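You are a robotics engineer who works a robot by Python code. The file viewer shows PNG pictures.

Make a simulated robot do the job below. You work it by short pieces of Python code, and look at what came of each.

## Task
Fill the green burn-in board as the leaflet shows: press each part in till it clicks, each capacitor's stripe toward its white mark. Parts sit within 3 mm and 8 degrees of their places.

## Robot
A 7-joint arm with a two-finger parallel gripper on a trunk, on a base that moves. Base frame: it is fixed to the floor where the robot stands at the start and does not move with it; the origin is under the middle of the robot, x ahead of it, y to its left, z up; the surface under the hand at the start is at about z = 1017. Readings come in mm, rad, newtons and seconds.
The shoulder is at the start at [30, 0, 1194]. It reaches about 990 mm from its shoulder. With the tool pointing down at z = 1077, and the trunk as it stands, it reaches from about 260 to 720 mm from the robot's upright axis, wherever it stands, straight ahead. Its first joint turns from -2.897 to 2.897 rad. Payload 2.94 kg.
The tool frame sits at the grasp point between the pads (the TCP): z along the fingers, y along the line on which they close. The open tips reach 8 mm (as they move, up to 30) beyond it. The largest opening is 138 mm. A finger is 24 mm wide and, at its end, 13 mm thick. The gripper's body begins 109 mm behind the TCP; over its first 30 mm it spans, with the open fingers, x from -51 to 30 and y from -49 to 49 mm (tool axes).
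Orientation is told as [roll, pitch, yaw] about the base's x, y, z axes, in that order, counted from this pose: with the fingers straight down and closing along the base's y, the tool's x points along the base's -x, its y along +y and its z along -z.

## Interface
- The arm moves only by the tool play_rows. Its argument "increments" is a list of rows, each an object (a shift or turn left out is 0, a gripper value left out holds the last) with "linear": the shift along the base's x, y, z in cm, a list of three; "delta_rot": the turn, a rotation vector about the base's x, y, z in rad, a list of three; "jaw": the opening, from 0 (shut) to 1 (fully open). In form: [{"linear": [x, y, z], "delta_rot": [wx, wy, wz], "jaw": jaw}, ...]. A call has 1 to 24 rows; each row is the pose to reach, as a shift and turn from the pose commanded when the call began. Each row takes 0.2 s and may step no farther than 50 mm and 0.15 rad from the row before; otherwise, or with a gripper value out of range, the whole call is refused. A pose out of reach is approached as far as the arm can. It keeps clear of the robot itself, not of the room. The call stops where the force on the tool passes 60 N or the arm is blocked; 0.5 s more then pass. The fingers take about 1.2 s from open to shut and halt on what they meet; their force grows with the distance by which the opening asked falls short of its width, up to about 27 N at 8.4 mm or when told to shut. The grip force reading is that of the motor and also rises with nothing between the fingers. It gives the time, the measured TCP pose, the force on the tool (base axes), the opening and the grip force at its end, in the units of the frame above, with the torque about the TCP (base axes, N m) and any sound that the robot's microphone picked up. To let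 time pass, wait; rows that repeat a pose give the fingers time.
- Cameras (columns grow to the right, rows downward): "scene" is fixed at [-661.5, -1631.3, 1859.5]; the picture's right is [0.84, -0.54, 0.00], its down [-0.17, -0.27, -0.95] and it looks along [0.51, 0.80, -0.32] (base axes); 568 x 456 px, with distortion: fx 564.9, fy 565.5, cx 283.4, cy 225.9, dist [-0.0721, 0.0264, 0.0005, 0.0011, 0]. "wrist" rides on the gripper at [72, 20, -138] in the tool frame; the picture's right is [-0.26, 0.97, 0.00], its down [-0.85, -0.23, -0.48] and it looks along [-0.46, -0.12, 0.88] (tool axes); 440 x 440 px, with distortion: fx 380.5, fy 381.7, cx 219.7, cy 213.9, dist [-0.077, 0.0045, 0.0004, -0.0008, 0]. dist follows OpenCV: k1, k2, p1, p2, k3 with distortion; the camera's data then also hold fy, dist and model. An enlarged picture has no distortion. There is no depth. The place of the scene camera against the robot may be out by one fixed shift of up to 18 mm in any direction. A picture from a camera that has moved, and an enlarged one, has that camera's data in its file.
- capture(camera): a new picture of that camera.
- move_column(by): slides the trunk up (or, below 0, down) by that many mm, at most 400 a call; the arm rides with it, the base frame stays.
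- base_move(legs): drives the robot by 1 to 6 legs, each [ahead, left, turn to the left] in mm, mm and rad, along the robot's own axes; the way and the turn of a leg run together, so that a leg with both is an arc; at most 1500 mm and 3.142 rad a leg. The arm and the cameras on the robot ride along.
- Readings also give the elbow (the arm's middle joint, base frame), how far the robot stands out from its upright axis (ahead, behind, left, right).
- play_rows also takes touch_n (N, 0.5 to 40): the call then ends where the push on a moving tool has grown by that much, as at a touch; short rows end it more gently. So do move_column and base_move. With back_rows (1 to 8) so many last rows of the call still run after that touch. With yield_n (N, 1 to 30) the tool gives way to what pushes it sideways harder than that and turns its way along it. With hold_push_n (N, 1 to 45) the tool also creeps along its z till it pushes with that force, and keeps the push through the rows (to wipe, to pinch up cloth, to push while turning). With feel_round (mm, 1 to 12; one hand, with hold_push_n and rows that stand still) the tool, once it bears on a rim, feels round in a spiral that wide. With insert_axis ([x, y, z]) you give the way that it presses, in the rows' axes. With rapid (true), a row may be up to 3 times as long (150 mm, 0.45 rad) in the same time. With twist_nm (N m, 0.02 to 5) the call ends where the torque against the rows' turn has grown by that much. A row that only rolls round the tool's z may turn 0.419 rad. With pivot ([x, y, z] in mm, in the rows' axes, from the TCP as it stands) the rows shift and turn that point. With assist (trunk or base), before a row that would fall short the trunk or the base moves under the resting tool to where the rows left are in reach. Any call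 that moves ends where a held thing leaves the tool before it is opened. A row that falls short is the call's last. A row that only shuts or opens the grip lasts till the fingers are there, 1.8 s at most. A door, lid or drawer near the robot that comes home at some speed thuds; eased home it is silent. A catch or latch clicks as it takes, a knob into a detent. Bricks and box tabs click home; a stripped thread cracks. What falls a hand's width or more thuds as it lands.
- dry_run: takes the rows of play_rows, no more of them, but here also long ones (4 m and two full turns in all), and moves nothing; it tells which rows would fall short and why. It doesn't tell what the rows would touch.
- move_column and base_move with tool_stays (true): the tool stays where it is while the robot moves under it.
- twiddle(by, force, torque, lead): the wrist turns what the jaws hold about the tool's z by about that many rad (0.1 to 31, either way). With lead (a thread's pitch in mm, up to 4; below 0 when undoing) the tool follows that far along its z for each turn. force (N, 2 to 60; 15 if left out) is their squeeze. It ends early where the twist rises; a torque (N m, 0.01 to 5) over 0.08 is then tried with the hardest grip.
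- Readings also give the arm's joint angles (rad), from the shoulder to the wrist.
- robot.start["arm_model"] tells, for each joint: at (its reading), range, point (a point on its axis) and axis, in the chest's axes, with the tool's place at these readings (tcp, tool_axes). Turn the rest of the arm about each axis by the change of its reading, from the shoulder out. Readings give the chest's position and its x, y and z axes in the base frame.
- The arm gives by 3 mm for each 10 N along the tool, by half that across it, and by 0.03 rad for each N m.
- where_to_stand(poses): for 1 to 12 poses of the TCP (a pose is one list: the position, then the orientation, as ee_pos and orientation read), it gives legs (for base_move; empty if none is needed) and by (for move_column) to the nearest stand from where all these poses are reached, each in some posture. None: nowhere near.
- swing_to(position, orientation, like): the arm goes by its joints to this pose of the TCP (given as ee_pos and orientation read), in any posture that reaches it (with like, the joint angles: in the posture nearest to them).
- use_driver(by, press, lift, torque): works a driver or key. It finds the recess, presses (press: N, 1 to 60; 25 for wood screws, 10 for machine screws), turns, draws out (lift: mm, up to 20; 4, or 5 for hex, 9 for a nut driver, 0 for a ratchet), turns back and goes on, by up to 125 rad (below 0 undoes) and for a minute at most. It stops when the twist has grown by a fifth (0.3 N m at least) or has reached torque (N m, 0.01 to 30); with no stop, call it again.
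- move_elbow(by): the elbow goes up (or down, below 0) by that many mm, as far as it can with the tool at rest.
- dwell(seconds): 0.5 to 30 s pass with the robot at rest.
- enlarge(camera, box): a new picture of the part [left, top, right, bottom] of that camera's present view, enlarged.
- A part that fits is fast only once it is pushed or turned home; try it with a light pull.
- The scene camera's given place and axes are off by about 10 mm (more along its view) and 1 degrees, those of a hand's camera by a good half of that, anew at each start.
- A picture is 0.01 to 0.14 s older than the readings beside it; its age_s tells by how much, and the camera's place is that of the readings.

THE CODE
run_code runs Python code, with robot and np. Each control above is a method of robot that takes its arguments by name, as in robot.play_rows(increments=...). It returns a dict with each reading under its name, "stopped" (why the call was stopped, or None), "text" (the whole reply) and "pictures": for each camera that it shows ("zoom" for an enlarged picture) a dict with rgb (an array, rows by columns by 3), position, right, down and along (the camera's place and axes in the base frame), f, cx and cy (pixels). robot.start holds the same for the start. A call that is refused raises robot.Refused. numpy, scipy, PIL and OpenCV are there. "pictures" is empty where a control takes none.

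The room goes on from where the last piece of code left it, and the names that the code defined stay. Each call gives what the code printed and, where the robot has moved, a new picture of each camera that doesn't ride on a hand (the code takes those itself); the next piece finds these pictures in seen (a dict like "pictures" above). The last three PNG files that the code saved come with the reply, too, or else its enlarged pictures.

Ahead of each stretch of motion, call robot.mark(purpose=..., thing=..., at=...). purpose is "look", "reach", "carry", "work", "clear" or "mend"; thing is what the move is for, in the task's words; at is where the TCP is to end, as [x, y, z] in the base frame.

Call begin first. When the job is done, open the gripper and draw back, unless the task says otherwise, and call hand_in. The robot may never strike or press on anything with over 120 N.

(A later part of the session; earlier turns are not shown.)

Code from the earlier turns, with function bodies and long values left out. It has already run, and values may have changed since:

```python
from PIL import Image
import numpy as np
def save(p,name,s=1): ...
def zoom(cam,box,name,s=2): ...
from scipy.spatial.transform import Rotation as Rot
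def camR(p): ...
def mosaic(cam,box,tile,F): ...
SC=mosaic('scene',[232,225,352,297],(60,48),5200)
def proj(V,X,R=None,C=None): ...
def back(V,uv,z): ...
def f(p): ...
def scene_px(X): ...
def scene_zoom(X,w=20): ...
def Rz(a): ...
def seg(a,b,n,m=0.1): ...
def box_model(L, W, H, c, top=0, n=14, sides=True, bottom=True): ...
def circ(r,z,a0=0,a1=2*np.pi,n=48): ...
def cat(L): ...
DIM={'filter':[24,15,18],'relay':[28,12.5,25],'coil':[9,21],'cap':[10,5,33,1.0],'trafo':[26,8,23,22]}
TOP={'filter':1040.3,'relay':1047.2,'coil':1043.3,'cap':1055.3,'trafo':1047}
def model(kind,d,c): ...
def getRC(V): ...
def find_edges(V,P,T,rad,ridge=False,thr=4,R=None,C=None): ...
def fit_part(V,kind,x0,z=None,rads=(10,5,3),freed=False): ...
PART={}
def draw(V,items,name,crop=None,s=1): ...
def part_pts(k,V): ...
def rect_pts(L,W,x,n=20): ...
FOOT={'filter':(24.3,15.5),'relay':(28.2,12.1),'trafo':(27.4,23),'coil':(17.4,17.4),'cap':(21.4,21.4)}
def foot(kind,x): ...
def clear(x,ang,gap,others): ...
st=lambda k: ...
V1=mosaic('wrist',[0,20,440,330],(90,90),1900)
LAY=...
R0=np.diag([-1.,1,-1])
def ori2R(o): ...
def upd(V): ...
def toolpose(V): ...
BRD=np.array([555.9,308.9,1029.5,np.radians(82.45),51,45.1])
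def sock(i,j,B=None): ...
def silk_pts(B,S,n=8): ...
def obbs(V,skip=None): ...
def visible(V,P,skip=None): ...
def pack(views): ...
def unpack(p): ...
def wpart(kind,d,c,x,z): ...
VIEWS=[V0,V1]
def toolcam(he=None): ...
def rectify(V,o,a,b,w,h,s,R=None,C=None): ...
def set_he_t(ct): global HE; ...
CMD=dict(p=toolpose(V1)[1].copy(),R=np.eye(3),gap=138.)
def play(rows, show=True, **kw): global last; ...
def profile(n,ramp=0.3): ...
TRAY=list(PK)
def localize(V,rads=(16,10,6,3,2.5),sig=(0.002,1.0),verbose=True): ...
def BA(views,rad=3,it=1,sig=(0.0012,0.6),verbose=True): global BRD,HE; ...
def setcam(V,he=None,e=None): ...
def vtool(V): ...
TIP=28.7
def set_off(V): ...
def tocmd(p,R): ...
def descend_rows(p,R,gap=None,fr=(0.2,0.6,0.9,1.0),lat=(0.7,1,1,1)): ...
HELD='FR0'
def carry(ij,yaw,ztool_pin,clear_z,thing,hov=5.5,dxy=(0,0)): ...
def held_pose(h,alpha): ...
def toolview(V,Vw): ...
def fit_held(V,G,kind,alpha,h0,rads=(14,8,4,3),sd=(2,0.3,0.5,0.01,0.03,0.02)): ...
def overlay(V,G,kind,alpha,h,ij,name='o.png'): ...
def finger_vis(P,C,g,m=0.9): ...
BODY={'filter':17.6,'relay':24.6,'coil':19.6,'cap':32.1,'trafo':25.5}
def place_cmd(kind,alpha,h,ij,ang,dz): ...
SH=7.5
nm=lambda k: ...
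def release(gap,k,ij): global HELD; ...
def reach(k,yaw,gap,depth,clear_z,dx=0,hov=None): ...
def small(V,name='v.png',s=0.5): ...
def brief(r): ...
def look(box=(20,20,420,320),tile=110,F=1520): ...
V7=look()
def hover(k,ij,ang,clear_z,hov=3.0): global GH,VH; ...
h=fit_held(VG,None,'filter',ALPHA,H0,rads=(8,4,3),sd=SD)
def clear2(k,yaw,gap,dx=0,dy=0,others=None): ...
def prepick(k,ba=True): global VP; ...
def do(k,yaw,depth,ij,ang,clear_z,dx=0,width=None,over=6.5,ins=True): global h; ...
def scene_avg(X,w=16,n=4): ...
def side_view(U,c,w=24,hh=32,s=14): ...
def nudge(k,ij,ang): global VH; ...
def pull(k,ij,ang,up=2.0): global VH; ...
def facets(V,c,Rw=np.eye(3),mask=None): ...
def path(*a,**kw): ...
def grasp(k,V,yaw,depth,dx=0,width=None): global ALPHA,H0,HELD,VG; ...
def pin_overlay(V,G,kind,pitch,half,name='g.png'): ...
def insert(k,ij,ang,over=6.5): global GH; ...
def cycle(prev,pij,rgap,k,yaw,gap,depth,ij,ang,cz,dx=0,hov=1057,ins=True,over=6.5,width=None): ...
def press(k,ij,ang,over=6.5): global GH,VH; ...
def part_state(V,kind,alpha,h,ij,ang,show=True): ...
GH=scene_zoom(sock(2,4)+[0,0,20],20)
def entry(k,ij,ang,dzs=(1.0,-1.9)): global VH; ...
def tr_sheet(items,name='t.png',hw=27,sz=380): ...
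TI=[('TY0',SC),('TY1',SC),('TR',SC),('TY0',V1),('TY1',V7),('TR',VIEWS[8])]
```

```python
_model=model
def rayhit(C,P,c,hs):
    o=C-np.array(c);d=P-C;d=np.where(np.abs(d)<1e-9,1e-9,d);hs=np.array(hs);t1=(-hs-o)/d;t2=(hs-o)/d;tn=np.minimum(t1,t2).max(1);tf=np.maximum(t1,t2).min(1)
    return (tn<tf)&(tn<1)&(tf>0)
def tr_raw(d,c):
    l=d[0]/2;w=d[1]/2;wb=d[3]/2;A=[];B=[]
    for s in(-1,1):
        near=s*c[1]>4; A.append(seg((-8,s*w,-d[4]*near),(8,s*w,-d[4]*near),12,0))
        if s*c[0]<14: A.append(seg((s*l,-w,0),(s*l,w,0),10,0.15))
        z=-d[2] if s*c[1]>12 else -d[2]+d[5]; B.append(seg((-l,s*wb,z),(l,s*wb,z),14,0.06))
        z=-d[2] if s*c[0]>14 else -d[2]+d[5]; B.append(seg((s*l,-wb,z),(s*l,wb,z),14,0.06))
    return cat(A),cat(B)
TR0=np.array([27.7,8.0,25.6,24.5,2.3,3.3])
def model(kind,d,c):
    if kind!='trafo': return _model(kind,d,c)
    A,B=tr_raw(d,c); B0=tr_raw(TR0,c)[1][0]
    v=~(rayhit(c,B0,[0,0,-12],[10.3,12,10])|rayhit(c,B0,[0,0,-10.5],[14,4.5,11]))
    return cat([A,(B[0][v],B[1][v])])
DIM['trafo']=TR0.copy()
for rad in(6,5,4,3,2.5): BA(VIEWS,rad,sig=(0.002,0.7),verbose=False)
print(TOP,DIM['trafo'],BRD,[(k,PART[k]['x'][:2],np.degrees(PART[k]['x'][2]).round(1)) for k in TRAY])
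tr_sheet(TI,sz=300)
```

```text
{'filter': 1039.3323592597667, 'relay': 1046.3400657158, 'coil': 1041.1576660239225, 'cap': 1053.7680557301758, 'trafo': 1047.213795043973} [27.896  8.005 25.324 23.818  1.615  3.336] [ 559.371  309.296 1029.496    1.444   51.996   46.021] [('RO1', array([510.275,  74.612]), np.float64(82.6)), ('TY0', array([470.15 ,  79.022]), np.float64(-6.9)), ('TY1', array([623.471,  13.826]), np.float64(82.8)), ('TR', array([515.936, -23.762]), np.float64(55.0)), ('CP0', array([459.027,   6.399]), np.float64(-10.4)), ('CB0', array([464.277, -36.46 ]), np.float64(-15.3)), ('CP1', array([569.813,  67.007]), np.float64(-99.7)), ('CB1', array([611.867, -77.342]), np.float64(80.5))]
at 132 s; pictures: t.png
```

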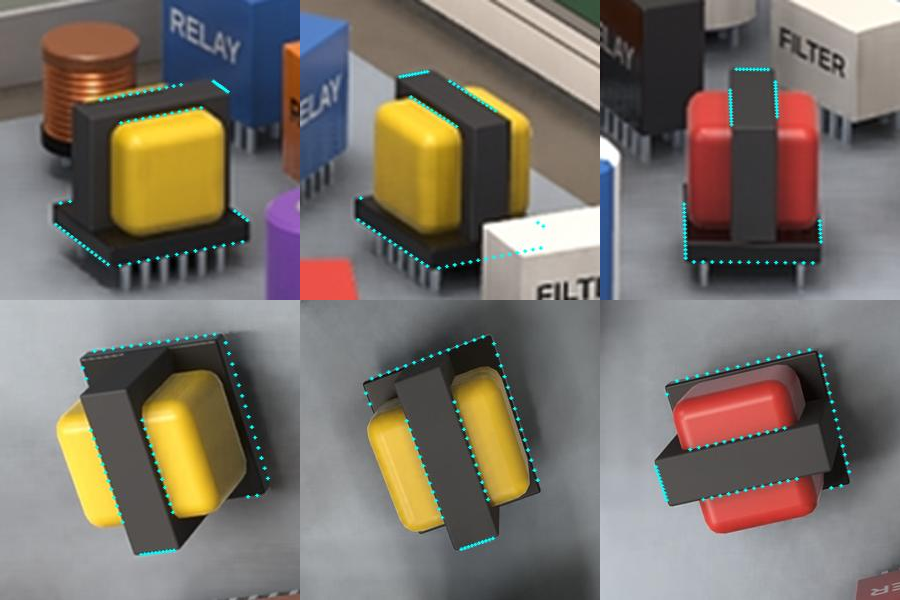

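```python
BODY['trafo']=25.4; FOOT['trafo']=(27.9,23.9)
ok=cycle('RO0',(1,1),20,'RO1',PART['RO1']['x'][2]-np.pi,20,16,(2,3),BRD[3],1077,hov=1060,over=7)
```

```text
clear [(3.3, 'TY0'), (26.1, 'CP1')]
t 133.4 [528.4, 258.4, 1073.6] F [-0.7, 1.1, 0.3] gap 19.6 0.0 ['mean force: [-0.32, -0.09, -0.17]']
t 135.5 [512.5, 72.5, 1088.0] F [0.5, -0.1, 0.1] gap 19.6 0.0 []
off [ 1.298 -1.119 -1.602] [-0.638  1.443 -0.257]
part in tool [ 0.995 -1.926 40.875] ang 82.65082913570755
t 137.3 [508.7, 75.1, 1059.4] F [-0.1, 0.2, 0.1] gap 12.8 26.9 ['mean force: [-0.03, 0.07, -0.03]']
part in tool before closing [-0.456  0.588 10.403] [ 0.687 -0.104 -0.398]
held [-0.329 -0.396 11.374] deg [-0.51   0.12   0.199] n [57] med 0.62 p90 2.34
t 140.0 [588.9, 358.6, 1082.6] F [0.2, 0.0, -0.7] gap 12.8 27.1 []
loc [-0.945  0.966 -1.09 ] [0.247 0.587 0.98 ] n 128 med 0.18
off [ 0.17   0.694 -0.239] [ 2.075 -0.576  2.875]
held [-0.183 -0.38  11.352] deg [-0.613  0.165  0.281] n [56] med 0.55 p90 1.63
pins-socket [0.57 0.82 3.26] deg [ 0.2 -0.6  0.2]
t 140.6 [587.5, 357.4, 1079.6] F [0.1, 1.6, 3.4] gap 12.8 27.3 []
pins-socket [-0.02  0.5  -0.03] deg [ 0.2 -0.6  0.2]
t 141.8 [588.4, 356.8, 1074.9] F [-2.3, 1.2, 13.8] gap 12.8 27.1 ['heard: snap']
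pins-socket [ 0.09 -0.09 -5.34] deg [ 0.1 -0.6  0.2]
t 142.5 [588.6, 356.8, 1074.9] F [-1.7, 1.6, -4.5] gap 12.8 27.1 []
rise -0.01
OK
at 143 s; pictures: scene, v.png, o.png
```

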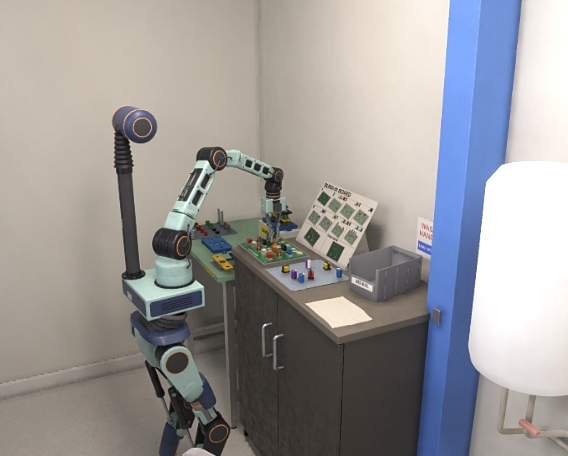

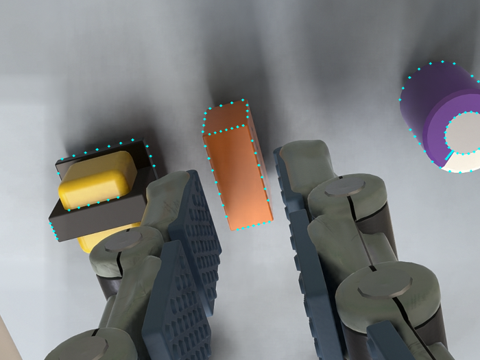

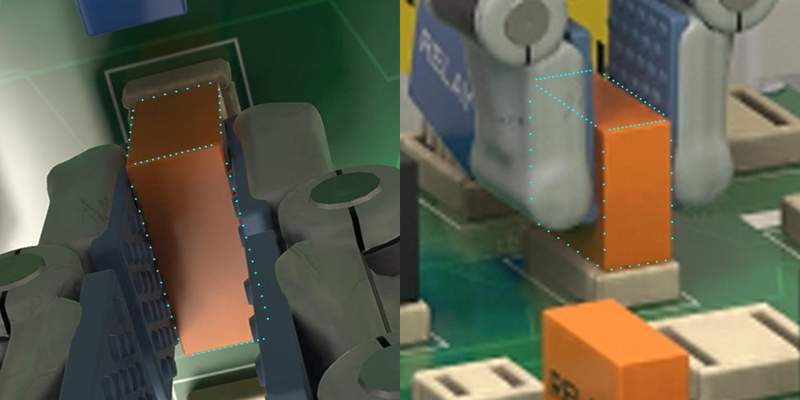

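```python
def grasp(k,V,yaw,depth,dx=0,width=None):
    global HELD,H0,ALPHA,VG
    kd=PART[k]['kind']; x=PART[k]['x']; top=TOP[kd]
    p,_=tocmd(np.r_[x[:2],top+TIP-depth-0.8]-Rz(yaw)@R0@[dx,-0.5,0],Rz(yaw)); R=Rz(yaw)
    ALPHA=x[2]-yaw
    if width is None: width=FOOT[kd][0] if abs(np.sin(ALPHA))>0.7 else FOOT[kd][1]
    r=play(descend_rows(p,R,fr=(0.25,0.7,1),lat=(1,1,1)),show=False)
    assert r['stopped'] is None and np.linalg.norm(r['ft_force'])<3,r['text']
    VB=look(); localize(VB,verbose=False); Rt,pt=vtool(VB); t=(np.r_[x[:2],top]-pt)@Rt
    rv=Rot.from_matrix(Rt.T@Rz(x[2])@(R0@Rz(ALPHA)).T).as_rotvec()
    print('part in tool before closing',t,np.degrees(rv))
    r=play([(p,R,width-11.5 if width>24 else 0)])
    TRAY.remove(k);HELD=k
    VG=look()
    H0=np.r_[t[0],-0.45,t[2],0,rv[1],rv[2] if kd in('coil','cap') else 0]
    assert abs(r['finger_gap']-width)<2.5
SD=(1,0.5,0.1,.001,.001,.01)
ok=cycle('RO1',(2,3),22,'TY0',PART['TY0']['x'][2]-np.pi/2,38,16,(2,2),BRD[3],1077,hov=1061,over=7.5)
```

```text
clear [(52.7, 'CP0'), (54.2, 'CP0')]
t 143.5 [588.9, 356.7, 1075.2] F [0.6, 0.0, -0.9] gap 21.8 0.0 ['mean force: [-0.26, 0.33, -0.28]']
t 146.0 [469.6, 78.7, 1091.7] F [-0.1, -0.6, 0.7] gap 37.6 0.0 []
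off [ 0.397  0.247 -0.061] [ 2.799  2.451 -1.166]
part in tool [-0.425 -0.743 42.51 ] ang -6.850274573643306
part in tool before closing [-0.163 -2.55  11.082] [-0.02  -0.141 -1.077]
t 147.8 [470.9, 78.3, 1058.8] F [0.9, -0.8, -0.1] gap 28.0 27.0 ['mean force: [-0.26, 0.19, -0.16]']
held [-0.076 -0.302 11.044] deg [-0.01  -0.114 -0.026] n [52] med 0.12 p90 0.33
t 151.3 [580.7, 306.4, 1082.5] F [0.9, -0.4, -0.7] gap 28.0 26.8 []
loc [-0.284  3.03   0.592] [ 0.119 -0.062 -0.643] n 175 med 0.21
off [-0.593  0.257 -0.836] [2.437 0.691 2.803]
held [-0.081 -0.307 11.034] deg [-0.002  0.117 -0.048] n [49] med 0.13 p90 0.7
pins-socket [-0.54  0.36  2.66] deg [ 0.1 -0.1  0.2]
t 152.2 [582.9, 306.5, 1079.2] F [-0.5, 0.3, -0.7] gap 28.0 27.3 []
pins-socket [ 0.19  0.69 -1.18] deg [ 0.1 -0.1  0.1]
t 153.4 [581.9, 306.5, 1074.1] F [-0.8, 0.0, 11.1] gap 28.0 27.3 ['heard: snap']
pins-socket [ 0.03  0.17 -5.55] deg [ 0.1 -0.2  0.1]
t 154.0 [581.9, 306.5, 1074.1] F [0.0, -0.7, -4.6] gap 28.0 26.8 []
rise 0.0
OK
at 154 s; pictures: scene, v.png, o.png
```

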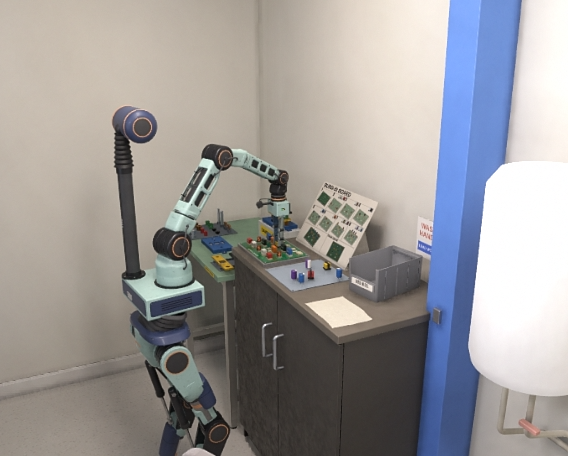

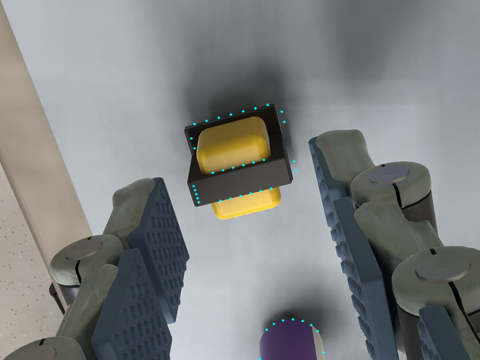

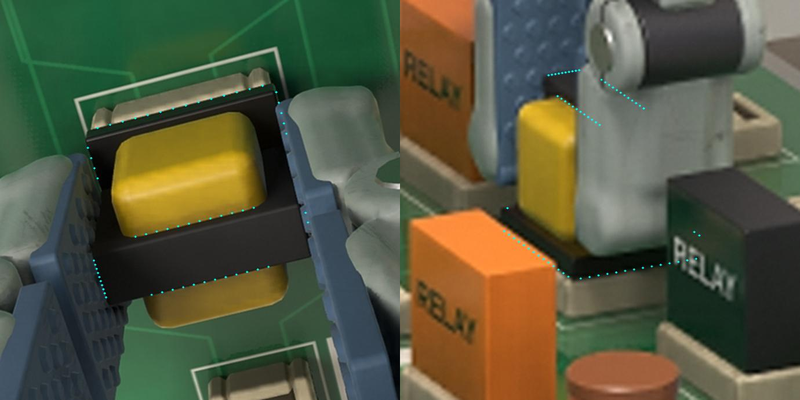

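```python
def score(V):
    n=0
    for k in V['tray']:
        p=PART[k];kd=p['kind'];c=Rz(p['x'][2]).T@(V['C']-np.r_[p['x'][:2],TOP[kd]]);P,T=wpart(kd,DIM[kd],c,p['x'],TOP[kd]);v=visible(V,P,k)
        if v.sum()>3:
            q,nn,ok=find_edges(V,P[v],T[v],3); n+=(ok&(np.abs(((q-proj(V,P[v]))*nn).sum(1))<1.2)).sum()
    return n
def localize_ms(V):
    best=None
    for dx,dy in[(0,0),(2,0),(-2,0),(0,2),(0,-2),(1.5,1.5),(-1.5,1.5),(1.5,-1.5),(-1.5,-1.5)]:
        V['e']=np.array([0,0,0,dx,dy,0.]); localize(V,rads=(10,6,3,2.5),verbose=False); s=score(V)
        if best is None or s>best[0]: best=(s,V['e'].copy())
    V['e']=best[1];upd(V)
def prepick(k,ba=True):
    global VP
    VP=look(); localize_ms(VP); kd=PART[k]['kind']
    if ba:
        VIEWS.append(VP)
        for rad in(3,2.5): BA(VIEWS,rad,sig=(0.002,0.7),verbose=False)
    set_off(VP); Rt,pt=vtool(VP); print('part in tool',(np.r_[PART[k]['x'][:2],TOP[kd]]-pt)@Rt,'ang',np.degrees(PART[k]['x'][2]))
    draw(VP,[part_pts(j,VP)[visible(VP,part_pts(j,VP),j)][::2] for j in TRAY],'v.png',crop=(330,250,1330,1000),s=0.7)
print(score(VIEWS[-1])); localize_ms(VIEWS[-1]); print(score(VIEWS[-1]),VIEWS[-1]['e'])
for k in('TY0','CP0'): print(k,fit_part(VIEWS[-1],PART[k]['kind'],PART[k]['x'],rads=(6,3))[0]-PART[k]['x'])
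ok=cycle('TY0',(2,2),35,'TY1',PART['TY1']['x'][2]-np.pi/2,39,16,(3,4),BRD[3],1077,hov=1061,over=7.5)
```

```text
214
214 [-0.001 -0.    -0.001 -0.149  0.32  -0.59 ]
TY0 [-0.5    0.066  0.002]
CP0 [ 0.064 -0.002 -0.042]
clear [(48.5, 'CB1'), (38.9, 'CP1')]
t 154.7 [582.8, 306.5, 1076.1] F [0.3, -0.1, 0.2] gap 34.7 0.0 ['mean force: [-0.13, -0.07, -1.95]']
t 157.3 [621.8, 12.9, 1090.6] F [-1.0, -0.2, 0.3] gap 38.7 0.1 []
off [-1.259 -0.463 -0.604] [ 1.481 -1.307 -0.06 ]
part in tool [-1.12   0.057 41.981] ang 82.76370928901171
part in tool before closing [ 1.896 -0.22  11.384] [ 0.084  0.052 -0.   ]
t 159.0 [625.5, 12.7, 1059.3] F [0.0, 0.1, 0.7] gap 28.0 27.0 ['mean force: [-0.17, 0.18, -0.01]']
held [ 1.383 -0.307 11.391] deg [ 0.     0.067 -0.091] n [53] med 0.11 p90 0.51
t 162.1 [641.1, 402.7, 1083.4] F [-0.6, -0.4, -0.7] gap 28.0 26.6 []
loc [-2.596  0.484 -1.791] [0.375 0.316 0.232] n 85 med 0.18
off [-0.274  0.    -0.275] [-0.253 -0.004  1.354]
held [ 1.385 -0.3   11.394] deg [-0.113  0.007 -0.058] n [53] med 0.13 p90 0.49
pins-socket [-0.32 -0.01  3.23] deg [-0.   0.1  0.1]
t 162.9 [642.6, 403.6, 1077.2] F [0.2, -0.7, -1.0] gap 28.0 27.0 []
pins-socket [-0.05  0.47 -2.47] deg [-0.1  0.1  0.1]
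t 163.8 [642.5, 404.5, 1074.2] F [0.7, -0.3, 11.7] gap 28.0 26.7 ['heard: snap']
pins-socket [-0.03  0.07 -5.9 ] deg [-0.2 -0.   0.1]
t 164.4 [642.6, 404.6, 1074.2] F [0.2, -0.3, -4.3] gap 28.0 27.0 []
rise -0.0
OK
at 164 s; pictures: scene, v.png, o.png
```

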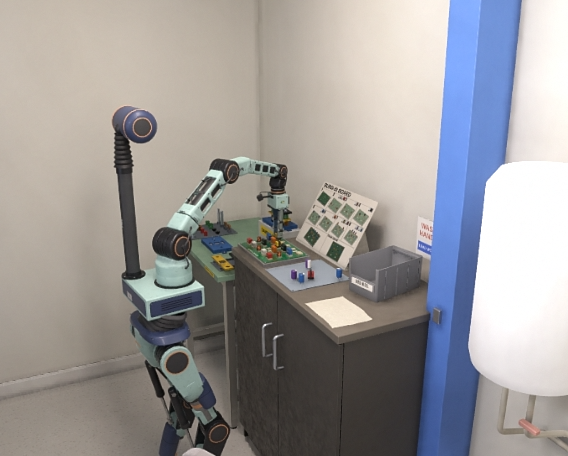

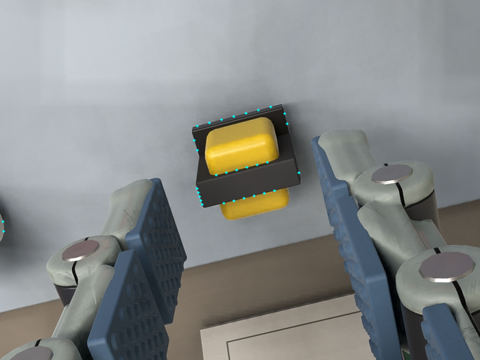

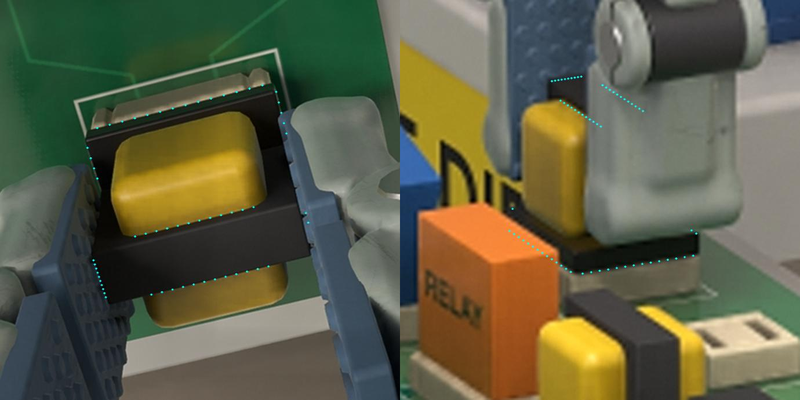

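```python
Vt=VIEWS[-2]
print(fit_part(Vt,'trafo',PART['TY0']['x']+[-2,0,0],rads=(8,4,3))[0]-PART['TY0']['x'],fit_part(VIEWS[-3],'trafo',PART['TY0']['x'],rads=(8,4,3))[0]-PART['TY0']['x'])
Vt['tray'].remove('TY0')
ok=cycle('TY1',(3,4),39,'TR',PART['TR']['x'][2]-np.pi/2,39,16,(3,0),BRD[3],1077,hov=1062,over=7.5)
```

```text
[-1.486  0.177  0.003] [-0.001  0.001 -0.001]
clear [(13.4, 'CB0'), (47.8, 'CP0')]
t 165.4 [642.7, 404.6, 1074.3] F [-0.6, 0.5, -0.2] gap 38.7 0.1 ['mean force: [-0.3, 0.35, -0.12]']
t 168.7 [517.0, -26.0, 1092.5] F [0.5, 0.5, -0.4] gap 38.7 0.0 []
off [ 0.137 -1.873 -0.317] [-1.578  5.339  5.026]
part in tool [ 1.078  1.203 43.272] ang 55.04358465923748
part in tool before closing [-1.318 -2.08  12.126] [-0.249 -0.148  0.29 ]
t 170.5 [516.0, -22.4, 1060.4] F [-0.2, 0.4, 0.3] gap 28.3 27.0 ['mean force: [0.04, 0.0, 0.0]']
held [-1.395 -0.325 12.1  ] deg [-0.029 -0.13   0.009] n [45] med 0.17 p90 0.89
t 173.1 [615.4, 197.1, 1083.4] F [-0.4, -0.2, -0.8] gap 28.3 26.8 []
loc [ 1.413 -3.091  1.203] [-0.303 -0.243 -0.195] n 71 med 0.14
off [ 1.249 -0.077 -0.708] [-0.793 -6.816 -2.024]
held [-1.402 -0.308 12.101] deg [-0.085 -0.173 -0.038] n [52] med 0.08 p90 0.74
pins-socket [ 1.64 -0.1   2.8 ] deg [-0.  -0.5 -0.1]
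t 173.8 [613.3, 197.1, 1078.8] F [0.2, 0.2, 0.1] gap 28.3 26.9 []
pins-socket [-0.3   0.23 -2.72] deg [-0.  -0.5 -0.1]
t 174.8 [612.2, 197.3, 1076.4] F [-0.5, 0.9, 15.1] gap 28.3 26.4 ['heard: snap']
pins-socket [ 0.1   0.15 -5.71] deg [-0.  -0.8 -0.1]
t 175.4 [612.2, 197.3, 1076.5] F [3.6, 0.9, -2.1] gap 28.3 27.1 []
rise -0.01
OK
at 175 s; pictures: scene, v.png, o.png
```

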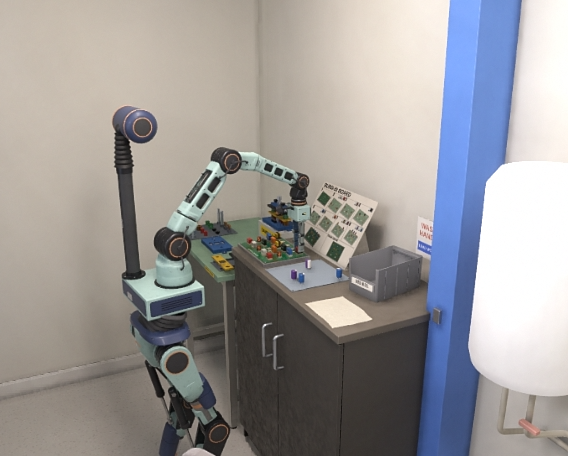

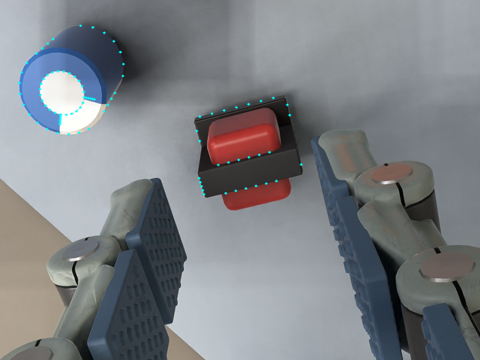

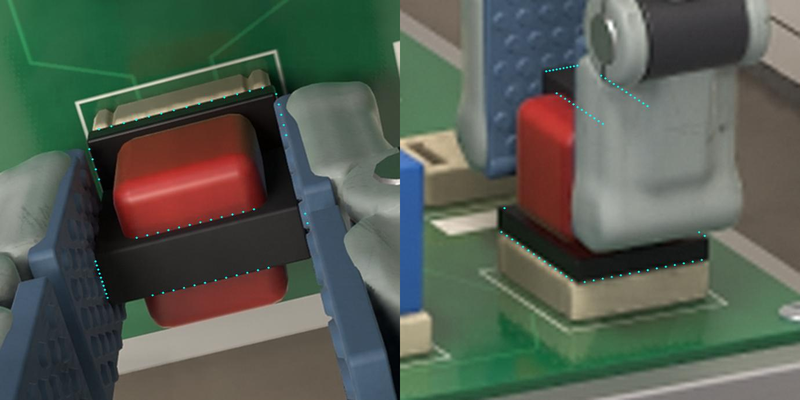

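```python
_model2=model
def model(kind,d,c):
    if kind!='cap': return _model2(kind,d,c)
    az=np.arctan2(c[1],c[0]); rho=np.hypot(c[0],c[1])
    L=[circ(d[1],0,0.85,2*np.pi-0.85,36),circ(d[0],-d[3],az+1.6,az+2*np.pi-1.6,24)]
    for s in(-1,1):
        a=np.radians(d[4]); u=np.array([np.cos(a),s*np.sin(a),0]); L.append(seg(u*6,u*9.4,12))
    if rho>30:
        L.append(circ(d[0],-d[2]+d[3],az-1.1,az+1.1,18))
        for s in(-1,1):
            a=az+s*np.arccos(10/rho); u=np.array([np.cos(a),np.sin(a),0])*d[0]; L.append(seg(u+[0,0,-3],u+[0,0,-30],8))
    return cat(L)
DIM['cap']=np.r_[DIM['cap'][:4],43.0]
for k,a_ in(('CP0',-12.4),('CB0',-17.1),('CP1',-97.5),('CB1',82.3)): PART[k]['x'][2]=np.radians(a_)
for rad in(4,3,2.5): BA(VIEWS,rad,sig=(0.002,0.7),verbose=False)
print(DIM['cap'],TOP,DIM['relay'],[(k,np.degrees(PART[k]['x'][2]).round(1)) for k in TRAY])
BODY['cap']=TOP['cap']-TOP['relay']+24.6
cycle('TR',(3,0),35,'CP1',np.radians(-7.3),33,19,(1,2),BRD[3]-np.pi,1077,hov=1066,ins=False)
pin_overlay(VH,GH,'cap',4.7,5.3)
```

```text
[10.991  5.536 32.45   1.146 42.437] {'filter': 1039.222009605834, 'relay': 1046.231380183433, 'coil': 1041.040063492868, 'cap': 1053.6609805083021, 'trafo': 1047.0916839936124} [28.819 12.48  24.669] [('CP0', np.float64(-12.7)), ('CB0', np.float64(-17.7)), ('CP1', np.float64(-97.3)), ('CB1', np.float64(82.8))]
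clear [(89.8, 'CP0'), (99, None)]
t 176.0 [612.4, 197.4, 1076.3] F [-0.5, 0.6, -0.8] gap 34.7 0.1 ['mean force: [1.25, 0.16, -0.59]']
t 177.9 [570.4, 68.3, 1096.4] F [0.2, 0.5, -0.1] gap 31.8 0.1 []
off [ 0.753  1.527 -0.404] [ 3.658  1.039 -1.982]
part in tool [ 0.517 -2.283 40.567] ang -97.31087507810469
part in tool before closing [1.185 0.753 9.592] [ 0.18  -0.134 -0.163]
t 179.7 [571.6, 65.2, 1065.2] F [0.8, 0.5, -0.2] gap 22.0 26.5 ['mean force: [-0.09, -0.1, 0.42]']
held [ 1.211 -0.475  9.615] deg [-0.042 -0.12  -0.08 ] n [103] med 0.23 p90 0.76
t 182.3 [538.7, 313.2, 1088.0] F [0.0, -0.3, -0.3] gap 22.0 26.4 []
loc [ 0.132  0.474 -0.789] [0.186 0.536 0.256] n 174 med 0.14
off [ 0.084  0.957 -0.813] [ 3.952  0.815 -2.098]
held [ 1.199 -0.481  9.619] deg [-0.104 -0.097 -0.036] n [103] med 0.18 p90 0.63
pins-socket [0.15 1.17 2.69] deg [ 0.3 -0.1 -0.1]
at 182 s; pictures: scene, v.png, o.png, g.png
```

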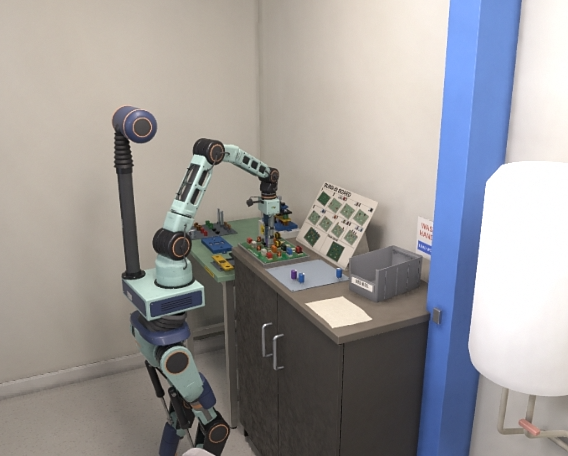

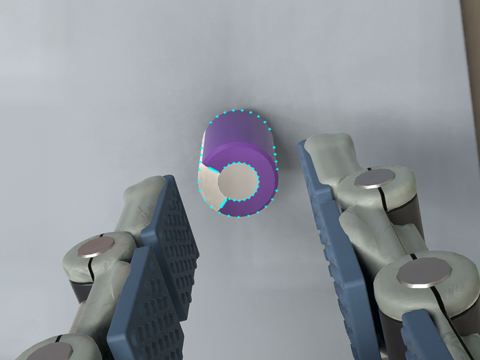

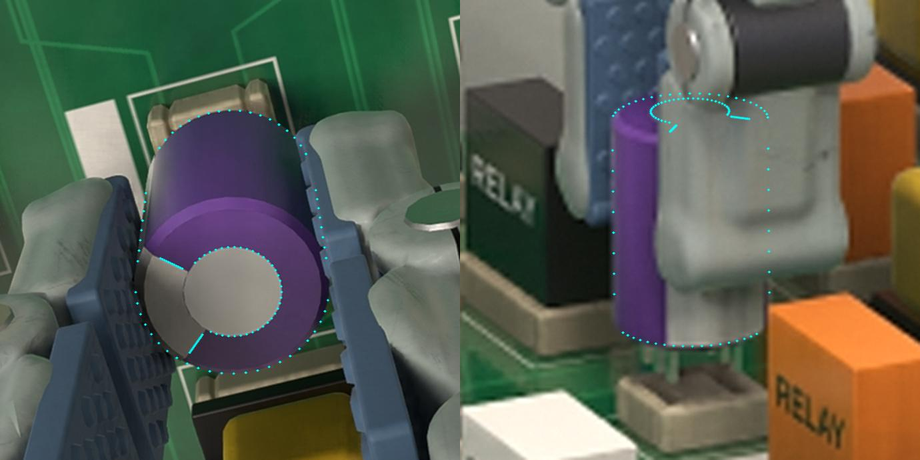

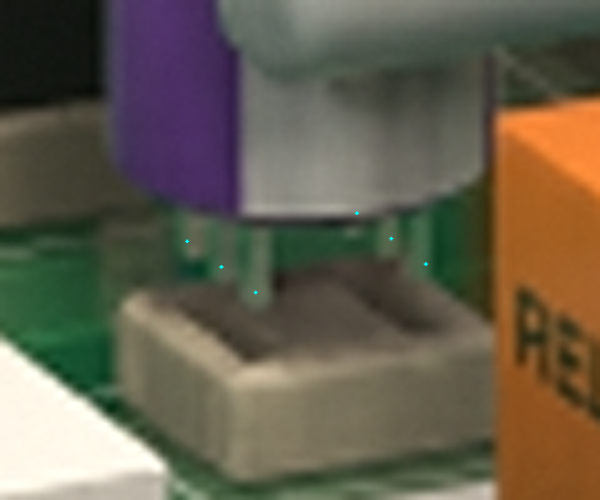

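```python
ok=insert('CP1',(1,2),BRD[3]-np.pi,over=7)
if ok: ok=cycle('CP1',(1,2),32,'CB1',np.radians(-7.3),32,19,(3,3),BRD[3],1080,hov=1066,over=7)
```

```text
t 183.0 [537.0, 311.1, 1084.9] F [0.7, 0.0, 3.2] gap 22.0 26.6 []
pins-socket [-0.03 -0.71 -0.55] deg [ 0.3 -0.2 -0.1]
NOT OK
at 183 s; pictures: scene, o.png
```

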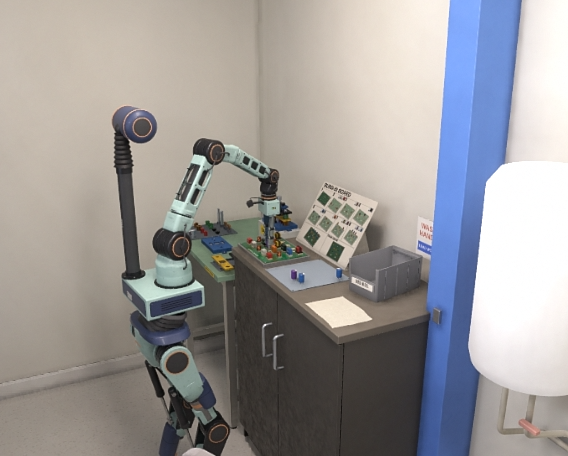

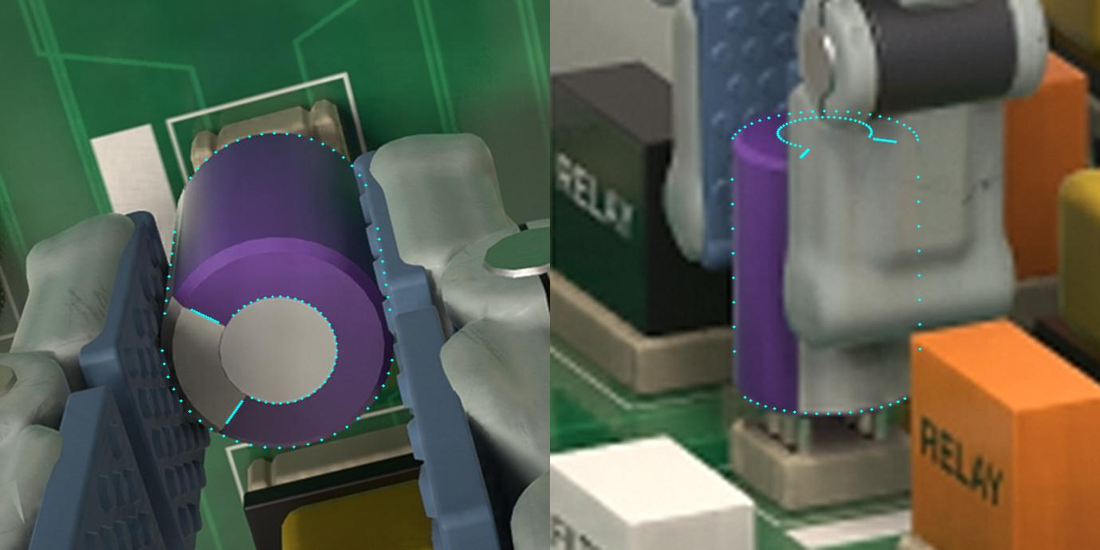

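```python
_entry=entry
def entry(k,ij,ang):
    if _entry(k,ij,ang): return True
    d,rot=part_state(VH,PART[k]['kind'],ALPHA,h,ij,ang,False); return d[2]<-0.35 and np.abs(d@Rz(ang))[:2].max()<1.0
a=('CP1',(1,2),BRD[3]-np.pi)
ok=press(*a,over=7) and pull(*a); print(ok)
if ok: ok=cycle('CP1',(1,2),32,'CB1',np.radians(-7.3),32,19,(3,3),BRD[3],1080,hov=1066,over=7)
```

```text
t 184.1 [537.4, 311.0, 1079.3] F [-2.3, 0.1, 15.8] gap 22.0 26.5 ['heard: snap']
pins-socket [ 0.03 -0.3  -5.73] deg [ 0.3 -0.3 -0.1]
t 184.8 [537.7, 310.8, 1079.3] F [-0.8, 3.7, -4.2] gap 22.0 26.7 []
rise 0.06
True
clear [(99, None), (99, None)]
t 185.9 [537.7, 310.6, 1079.4] F [0.0, -0.1, -0.4] gap 31.7 0.0 ['mean force: [0.01, 0.34, -0.2]']
t 189.0 [612.1, -74.9, 1097.6] F [-0.3, -0.2, -0.6] gap 31.7 0.1 []
off [0.211 1.99  1.693] [-2.815  0.902 -1.978]
part in tool [-0.023 -2.401 42.705] ang 82.82987534050295
part in tool before closing [-0.016 -0.396 11.006] [-0.28  -0.106 -0.072]
t 190.7 [611.6, -77.5, 1065.5] F [0.3, -0.2, -0.3] gap 22.1 26.7 ['mean force: [-0.05, -0.16, 0.16]']
held [ 0.006 -0.408 11.047] deg [-0.01  -0.108  0.031] n [103] med 0.17 p90 0.41
t 194.2 [635.9, 351.3, 1091.8] F [0.4, 0.6, -0.1] gap 22.1 27.1 []
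loc [-0.789  0.486 -1.866] [ 0.148  0.237 -0.299] n 110 med 0.23
off [ 0.206 -0.146  1.865] [ 1.497 -0.216 -1.235]
held [-0.004 -0.409 11.079] deg [-0.082  0.016  0.002] n [104] med 0.18 p90 0.72
pins-socket [ 0.31 -0.08  5.36] deg [ 0.1 -0.1 -0.1]
t 194.9 [635.4, 352.9, 1084.3] F [-0.1, -1.3, 3.3] gap 22.1 26.6 []
pins-socket [ 0.46  0.11 -0.82] deg [ 0.1 -0.2 -0.1]
t 196.0 [634.3, 352.6, 1080.6] F [0.9, 0.0, 10.2] gap 22.1 26.7 ['heard: snap']
pins-socket [ 0.46  0.39 -5.86] deg [ 0.1 -0.4 -0.1]
t 196.6 [634.6, 352.6, 1080.7] F [1.0, 2.4, -4.1] gap 22.1 26.7 []
rise 0.05
OK
at 197 s; pictures: scene, v.png, o.png
```

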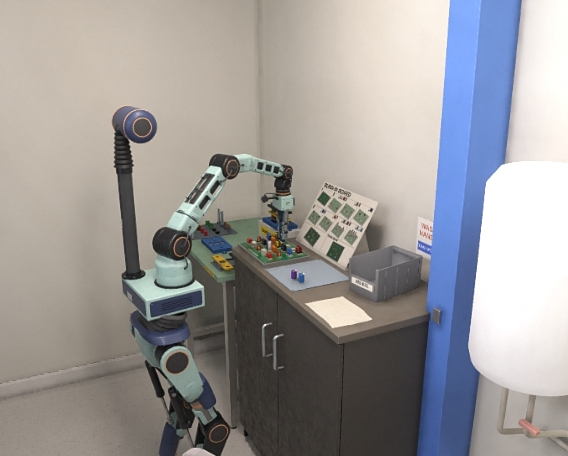

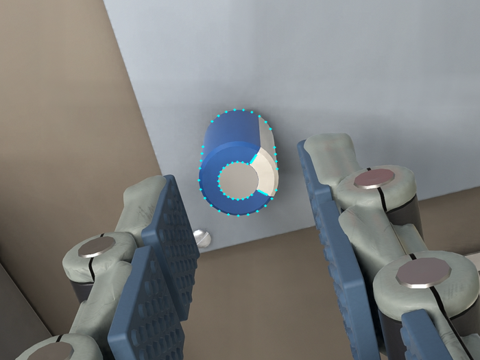

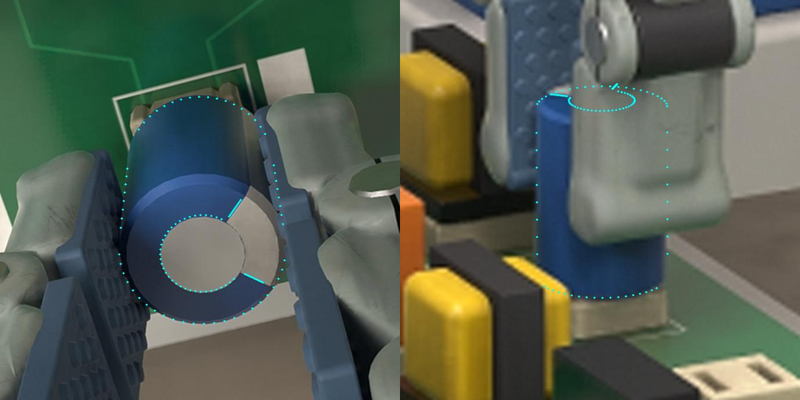

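```python
ok=cycle('CB1',(3,3),31,'CB0',np.radians(-76),31,19,(3,2),BRD[3],1083,hov=1066,over=7)
```

```text
clear [(26.3, 'CP0'), (21.6, 'CP0')]
t 197.6 [634.7, 352.4, 1080.9] F [0.4, -0.1, 0.0] gap 30.8 0.0 ['mean force: [0.04, 0.52, 0.03]']
t 200.9 [464.4, -36.0, 1095.8] F [-0.2, 0.0, -0.7] gap 30.8 0.0 []
off [1.006 0.641 0.098] [1.346 1.751 3.533]
part in tool [-0.404 -1.554 41.067] ang -17.69494816059199
part in tool before closing [0.315 0.244 9.52 ] [-0.223 -0.176  0.198]
t 202.9 [464.2, -36.8, 1064.3] F [0.9, 0.7, -1.1] gap 21.6 26.8 ['mean force: [0.4, 0.03, 0.09]']
held [ 0.312 -0.463  9.497] deg [-0.12  -0.176  0.483] n [104] med 0.18 p90 0.92
t 206.6 [628.3, 300.3, 1087.6] F [-0.5, -0.7, 0.2] gap 21.6 26.9 []
loc [ 1.994 -0.116 -0.677] [ 0.131  0.086 -0.26 ] n 133 med 0.25
off [-0.013 -0.619 -1.145] [ 1.03  -1.279  2.924]
held [ 0.323 -0.475  9.51 ] deg [-0.106 -0.198  0.513] n [103] med 0.15 p90 0.52
pins-socket [ 0.14 -0.42  2.36] deg [ 0.2 -0.2  0.2]
t 207.4 [628.0, 300.4, 1085.4] F [0.8, 0.1, 3.0] gap 21.6 26.7 []
pins-socket [ 0.02 -0.3  -0.59] deg [ 0.3 -0.3  0.1]
t 208.4 [627.5, 299.9, 1078.9] F [-0.2, -0.4, 10.9] gap 21.6 26.9 ['heard: snap']
pins-socket [ 0.08  0.02 -5.94] deg [ 0.3 -0.4  0.1]
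t 209.0 [627.8, 299.9, 1078.9] F [-0.3, 0.2, -3.6] gap 21.6 26.4 []
rise 0.01
OK
at 209 s; pictures: scene, v.png, o.png
```

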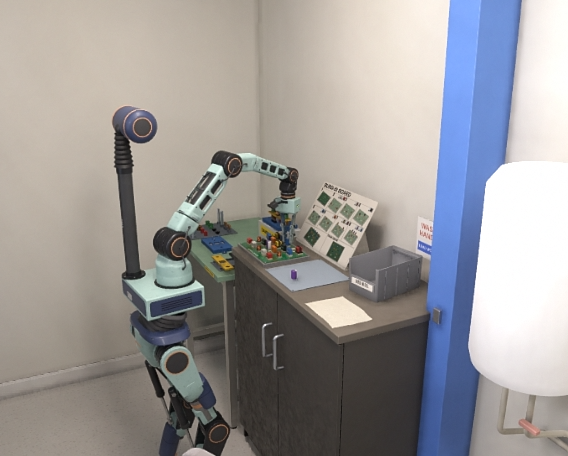

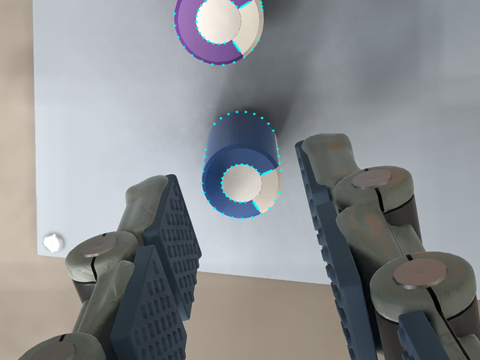

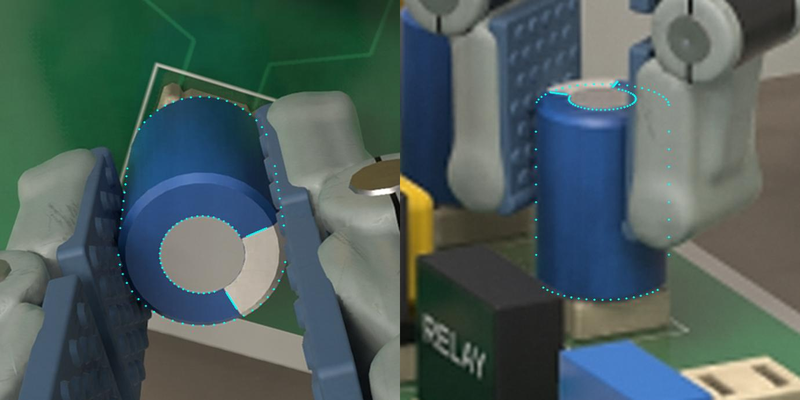

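```python
ok=cycle('CB0',(3,2),31,'CP0',np.radians(24.5),31,19,(3,1),BRD[3]-np.pi,1083,hov=1066,over=7)
```

```text
clear [(99, None), (99, None)]
t 209.6 [628.0, 301.4, 1080.9] F [-0.5, 0.8, -0.3] gap 30.7 0.1 ['mean force: [0.11, 0.27, -1.86]']
t 212.3 [460.0, 7.1, 1094.8] F [-0.6, -0.8, 0.3] gap 30.7 0.1 []
off [ 0.217  0.528 -1.329] [-3.723 -0.123  0.222]
part in tool [ 0.369 -0.694 39.606] ang -12.76173154872767
part in tool before closing [ 0.758 -0.471  8.883] [-0.124 -0.103  0.102]
t 214.1 [459.9, 6.9, 1064.0] F [-0.3, 0.2, 0.1] gap 22.3 26.6 ['mean force: [0.09, -0.1, -0.12]']
held [ 0.875 -0.504  8.827] deg [-0.058 -0.102  0.26 ] n [104] med 0.16 p90 0.77
t 217.5 [624.6, 247.8, 1087.2] F [0.5, 0.2, -0.1] gap 22.3 26.3 []
loc [-2.463  4.141 -1.91 ] [ 0.843  0.043 -1.075] n 66 med 0.19
off [ 3.086  0.756 -0.991] [-3.641 -0.014 -0.616]
held [ 0.885 -0.508  8.768] deg [-0.082 -0.085  0.26 ] n [105] med 0.14 p90 0.79
pins-socket [3.17 0.54 2.51] deg [-0.3 -0.1 -0. ]
at 218 s; pictures: scene, v.png, o.png
```

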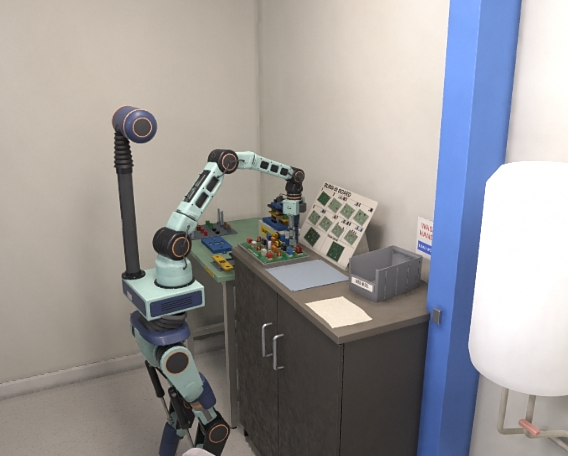

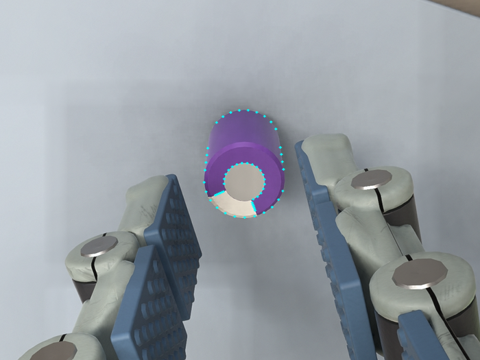

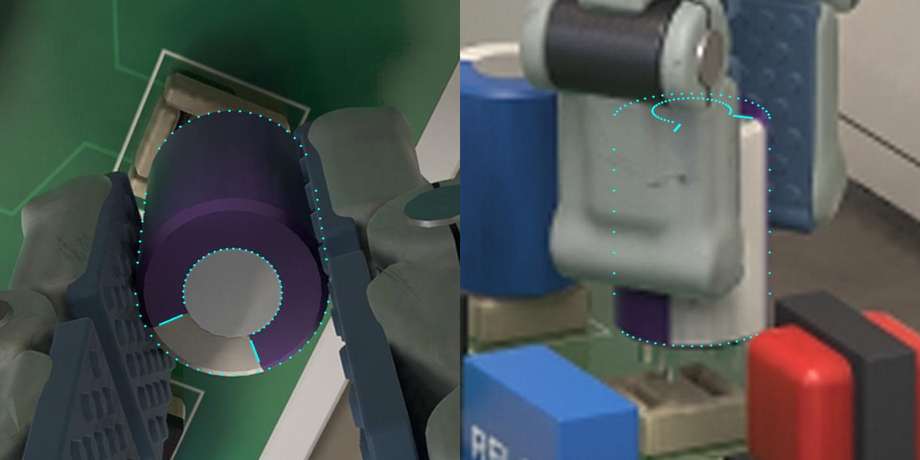

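```python
_entry.__defaults__=((2.0,0.6,-1.9),)
ok=insert('CP0',(3,1),BRD[3]-np.pi,over=7)
```

```text
t 218.3 [621.9, 247.5, 1083.6] F [1.9, 1.0, 3.1] gap 21.5 27.2 []
pins-socket [ 0.74 -0.73 -0.59] deg [-0.3 -0.4  0. ]
t 219.7 [621.3, 245.9, 1078.4] F [2.8, -1.1, 13.2] gap 21.5 27.1 ['heard: snap']
pins-socket [ 0.52 -0.71 -5.94] deg [-0.4 -0.5 -0. ]
t 220.2 [621.4, 246.1, 1078.4] F [4.8, -2.2, -1.4] gap 21.5 26.3 []
rise 0.03
OK
at 220 s; pictures: scene, o.png
```

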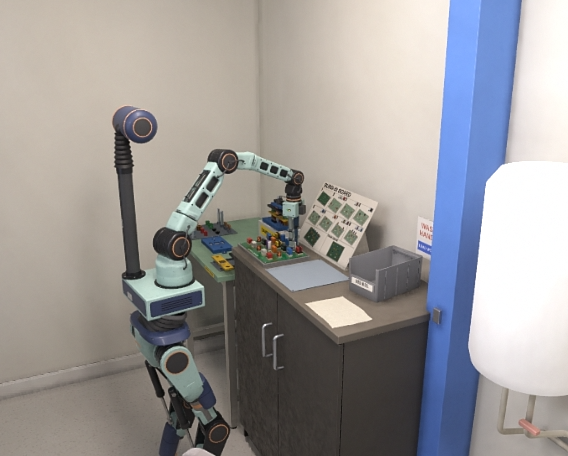

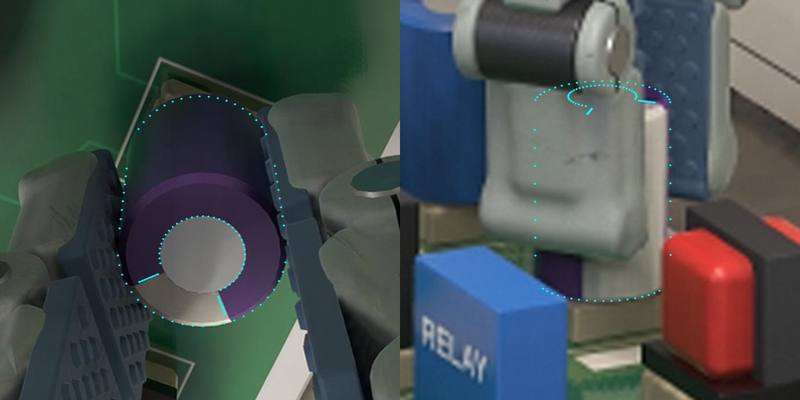

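```python
release(31,'CP0',(3,1))
robot.mark(purpose='clear',thing='burn-in board',at=[490,275,1255])
r=play(path([[CMD['p'][0],CMD['p'][1],1135],[490,275,1255]],Rz(-0.13),gap=138,rot_from=45,gap_from=55,cut=16))
VE=look(box=(0,20,440,330),tile=90,F=1900); localize(VE)
ANG={(1,2):-np.pi,(3,1):-np.pi}
for i in range(4):
    out=[]
    for j in range(5):
        kd=LAY[i][j]; s=sock(i,j); x0=np.r_[s[:2],BRD[3]+ANG.get((i,j),0)]
        x,d,e,o=fit_part(VE,kd,x0,z=s[2]+SH-0.3+BODY[kd],rads=(5,3,2)); out.append('%s %.1fmm %.1fdeg (%.2f)'%(kd,np.linalg.norm(x[:2]-x0[:2]),np.degrees(x[2]-x0[2]),e))
    print(out)
u=proj(VE,np.array([sock(i,j) for i in(0,3) for j in(0,4)])); l,t=np.maximum(u.min(0)-170,0).astype(int); r_,b=(u.max(0)+190).astype(int)
Image.fromarray(VE['rgb'][t:b,l:r_]).save('v.png')
zoom('scene',[232,220,322,292],'g.png',2)
```

```text
t 221.2 [620.9, 248.4, 1079.2] F [-0.7, -0.2, 0.2] gap 30.5 0.1 ['mean force: [0.18, 0.19, -0.02]']
t 223.9 [491.1, 273.1, 1256.8] F [-0.4, -0.3, 0.6] gap 138.0 0.1 []
loc [1.334 1.311 0.238] [ 1.418 -0.591  0.473] n 295 med 0.11
['filter 0.2mm -0.2deg (0.25)', 'filter 0.1mm -0.1deg (0.34)', 'coil 0.0mm 0.0deg (0.58)', 'filter 0.1mm -0.0deg (0.35)', 'filter 0.2mm -0.4deg (0.25)']
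['coil 0.0mm 0.0deg (0.17)', 'relay 0.5mm 0.0deg (0.07)', 'cap 1.0mm -0.3deg (0.23)', 'relay 0.3mm 0.2deg (0.56)', 'coil 0.1mm -0.0deg (0.21)']
['relay 0.3mm 1.2deg (0.16)', 'relay 0.1mm 0.5deg (0.31)', 'trafo 0.2mm 0.1deg (0.13)', 'relay 0.3mm 0.2deg (0.25)', 'relay 0.7mm -0.2deg (0.21)']
['trafo 0.1mm -0.1deg (0.05)', 'cap 0.3mm 1.0deg (0.11)', 'cap 0.0mm 0.1deg (0.19)', 'cap 0.6mm -0.8deg (0.33)', 'trafo 0.2mm 0.1deg (0.04)']
at 224 s; pictures: scene, v.png, g.png
```

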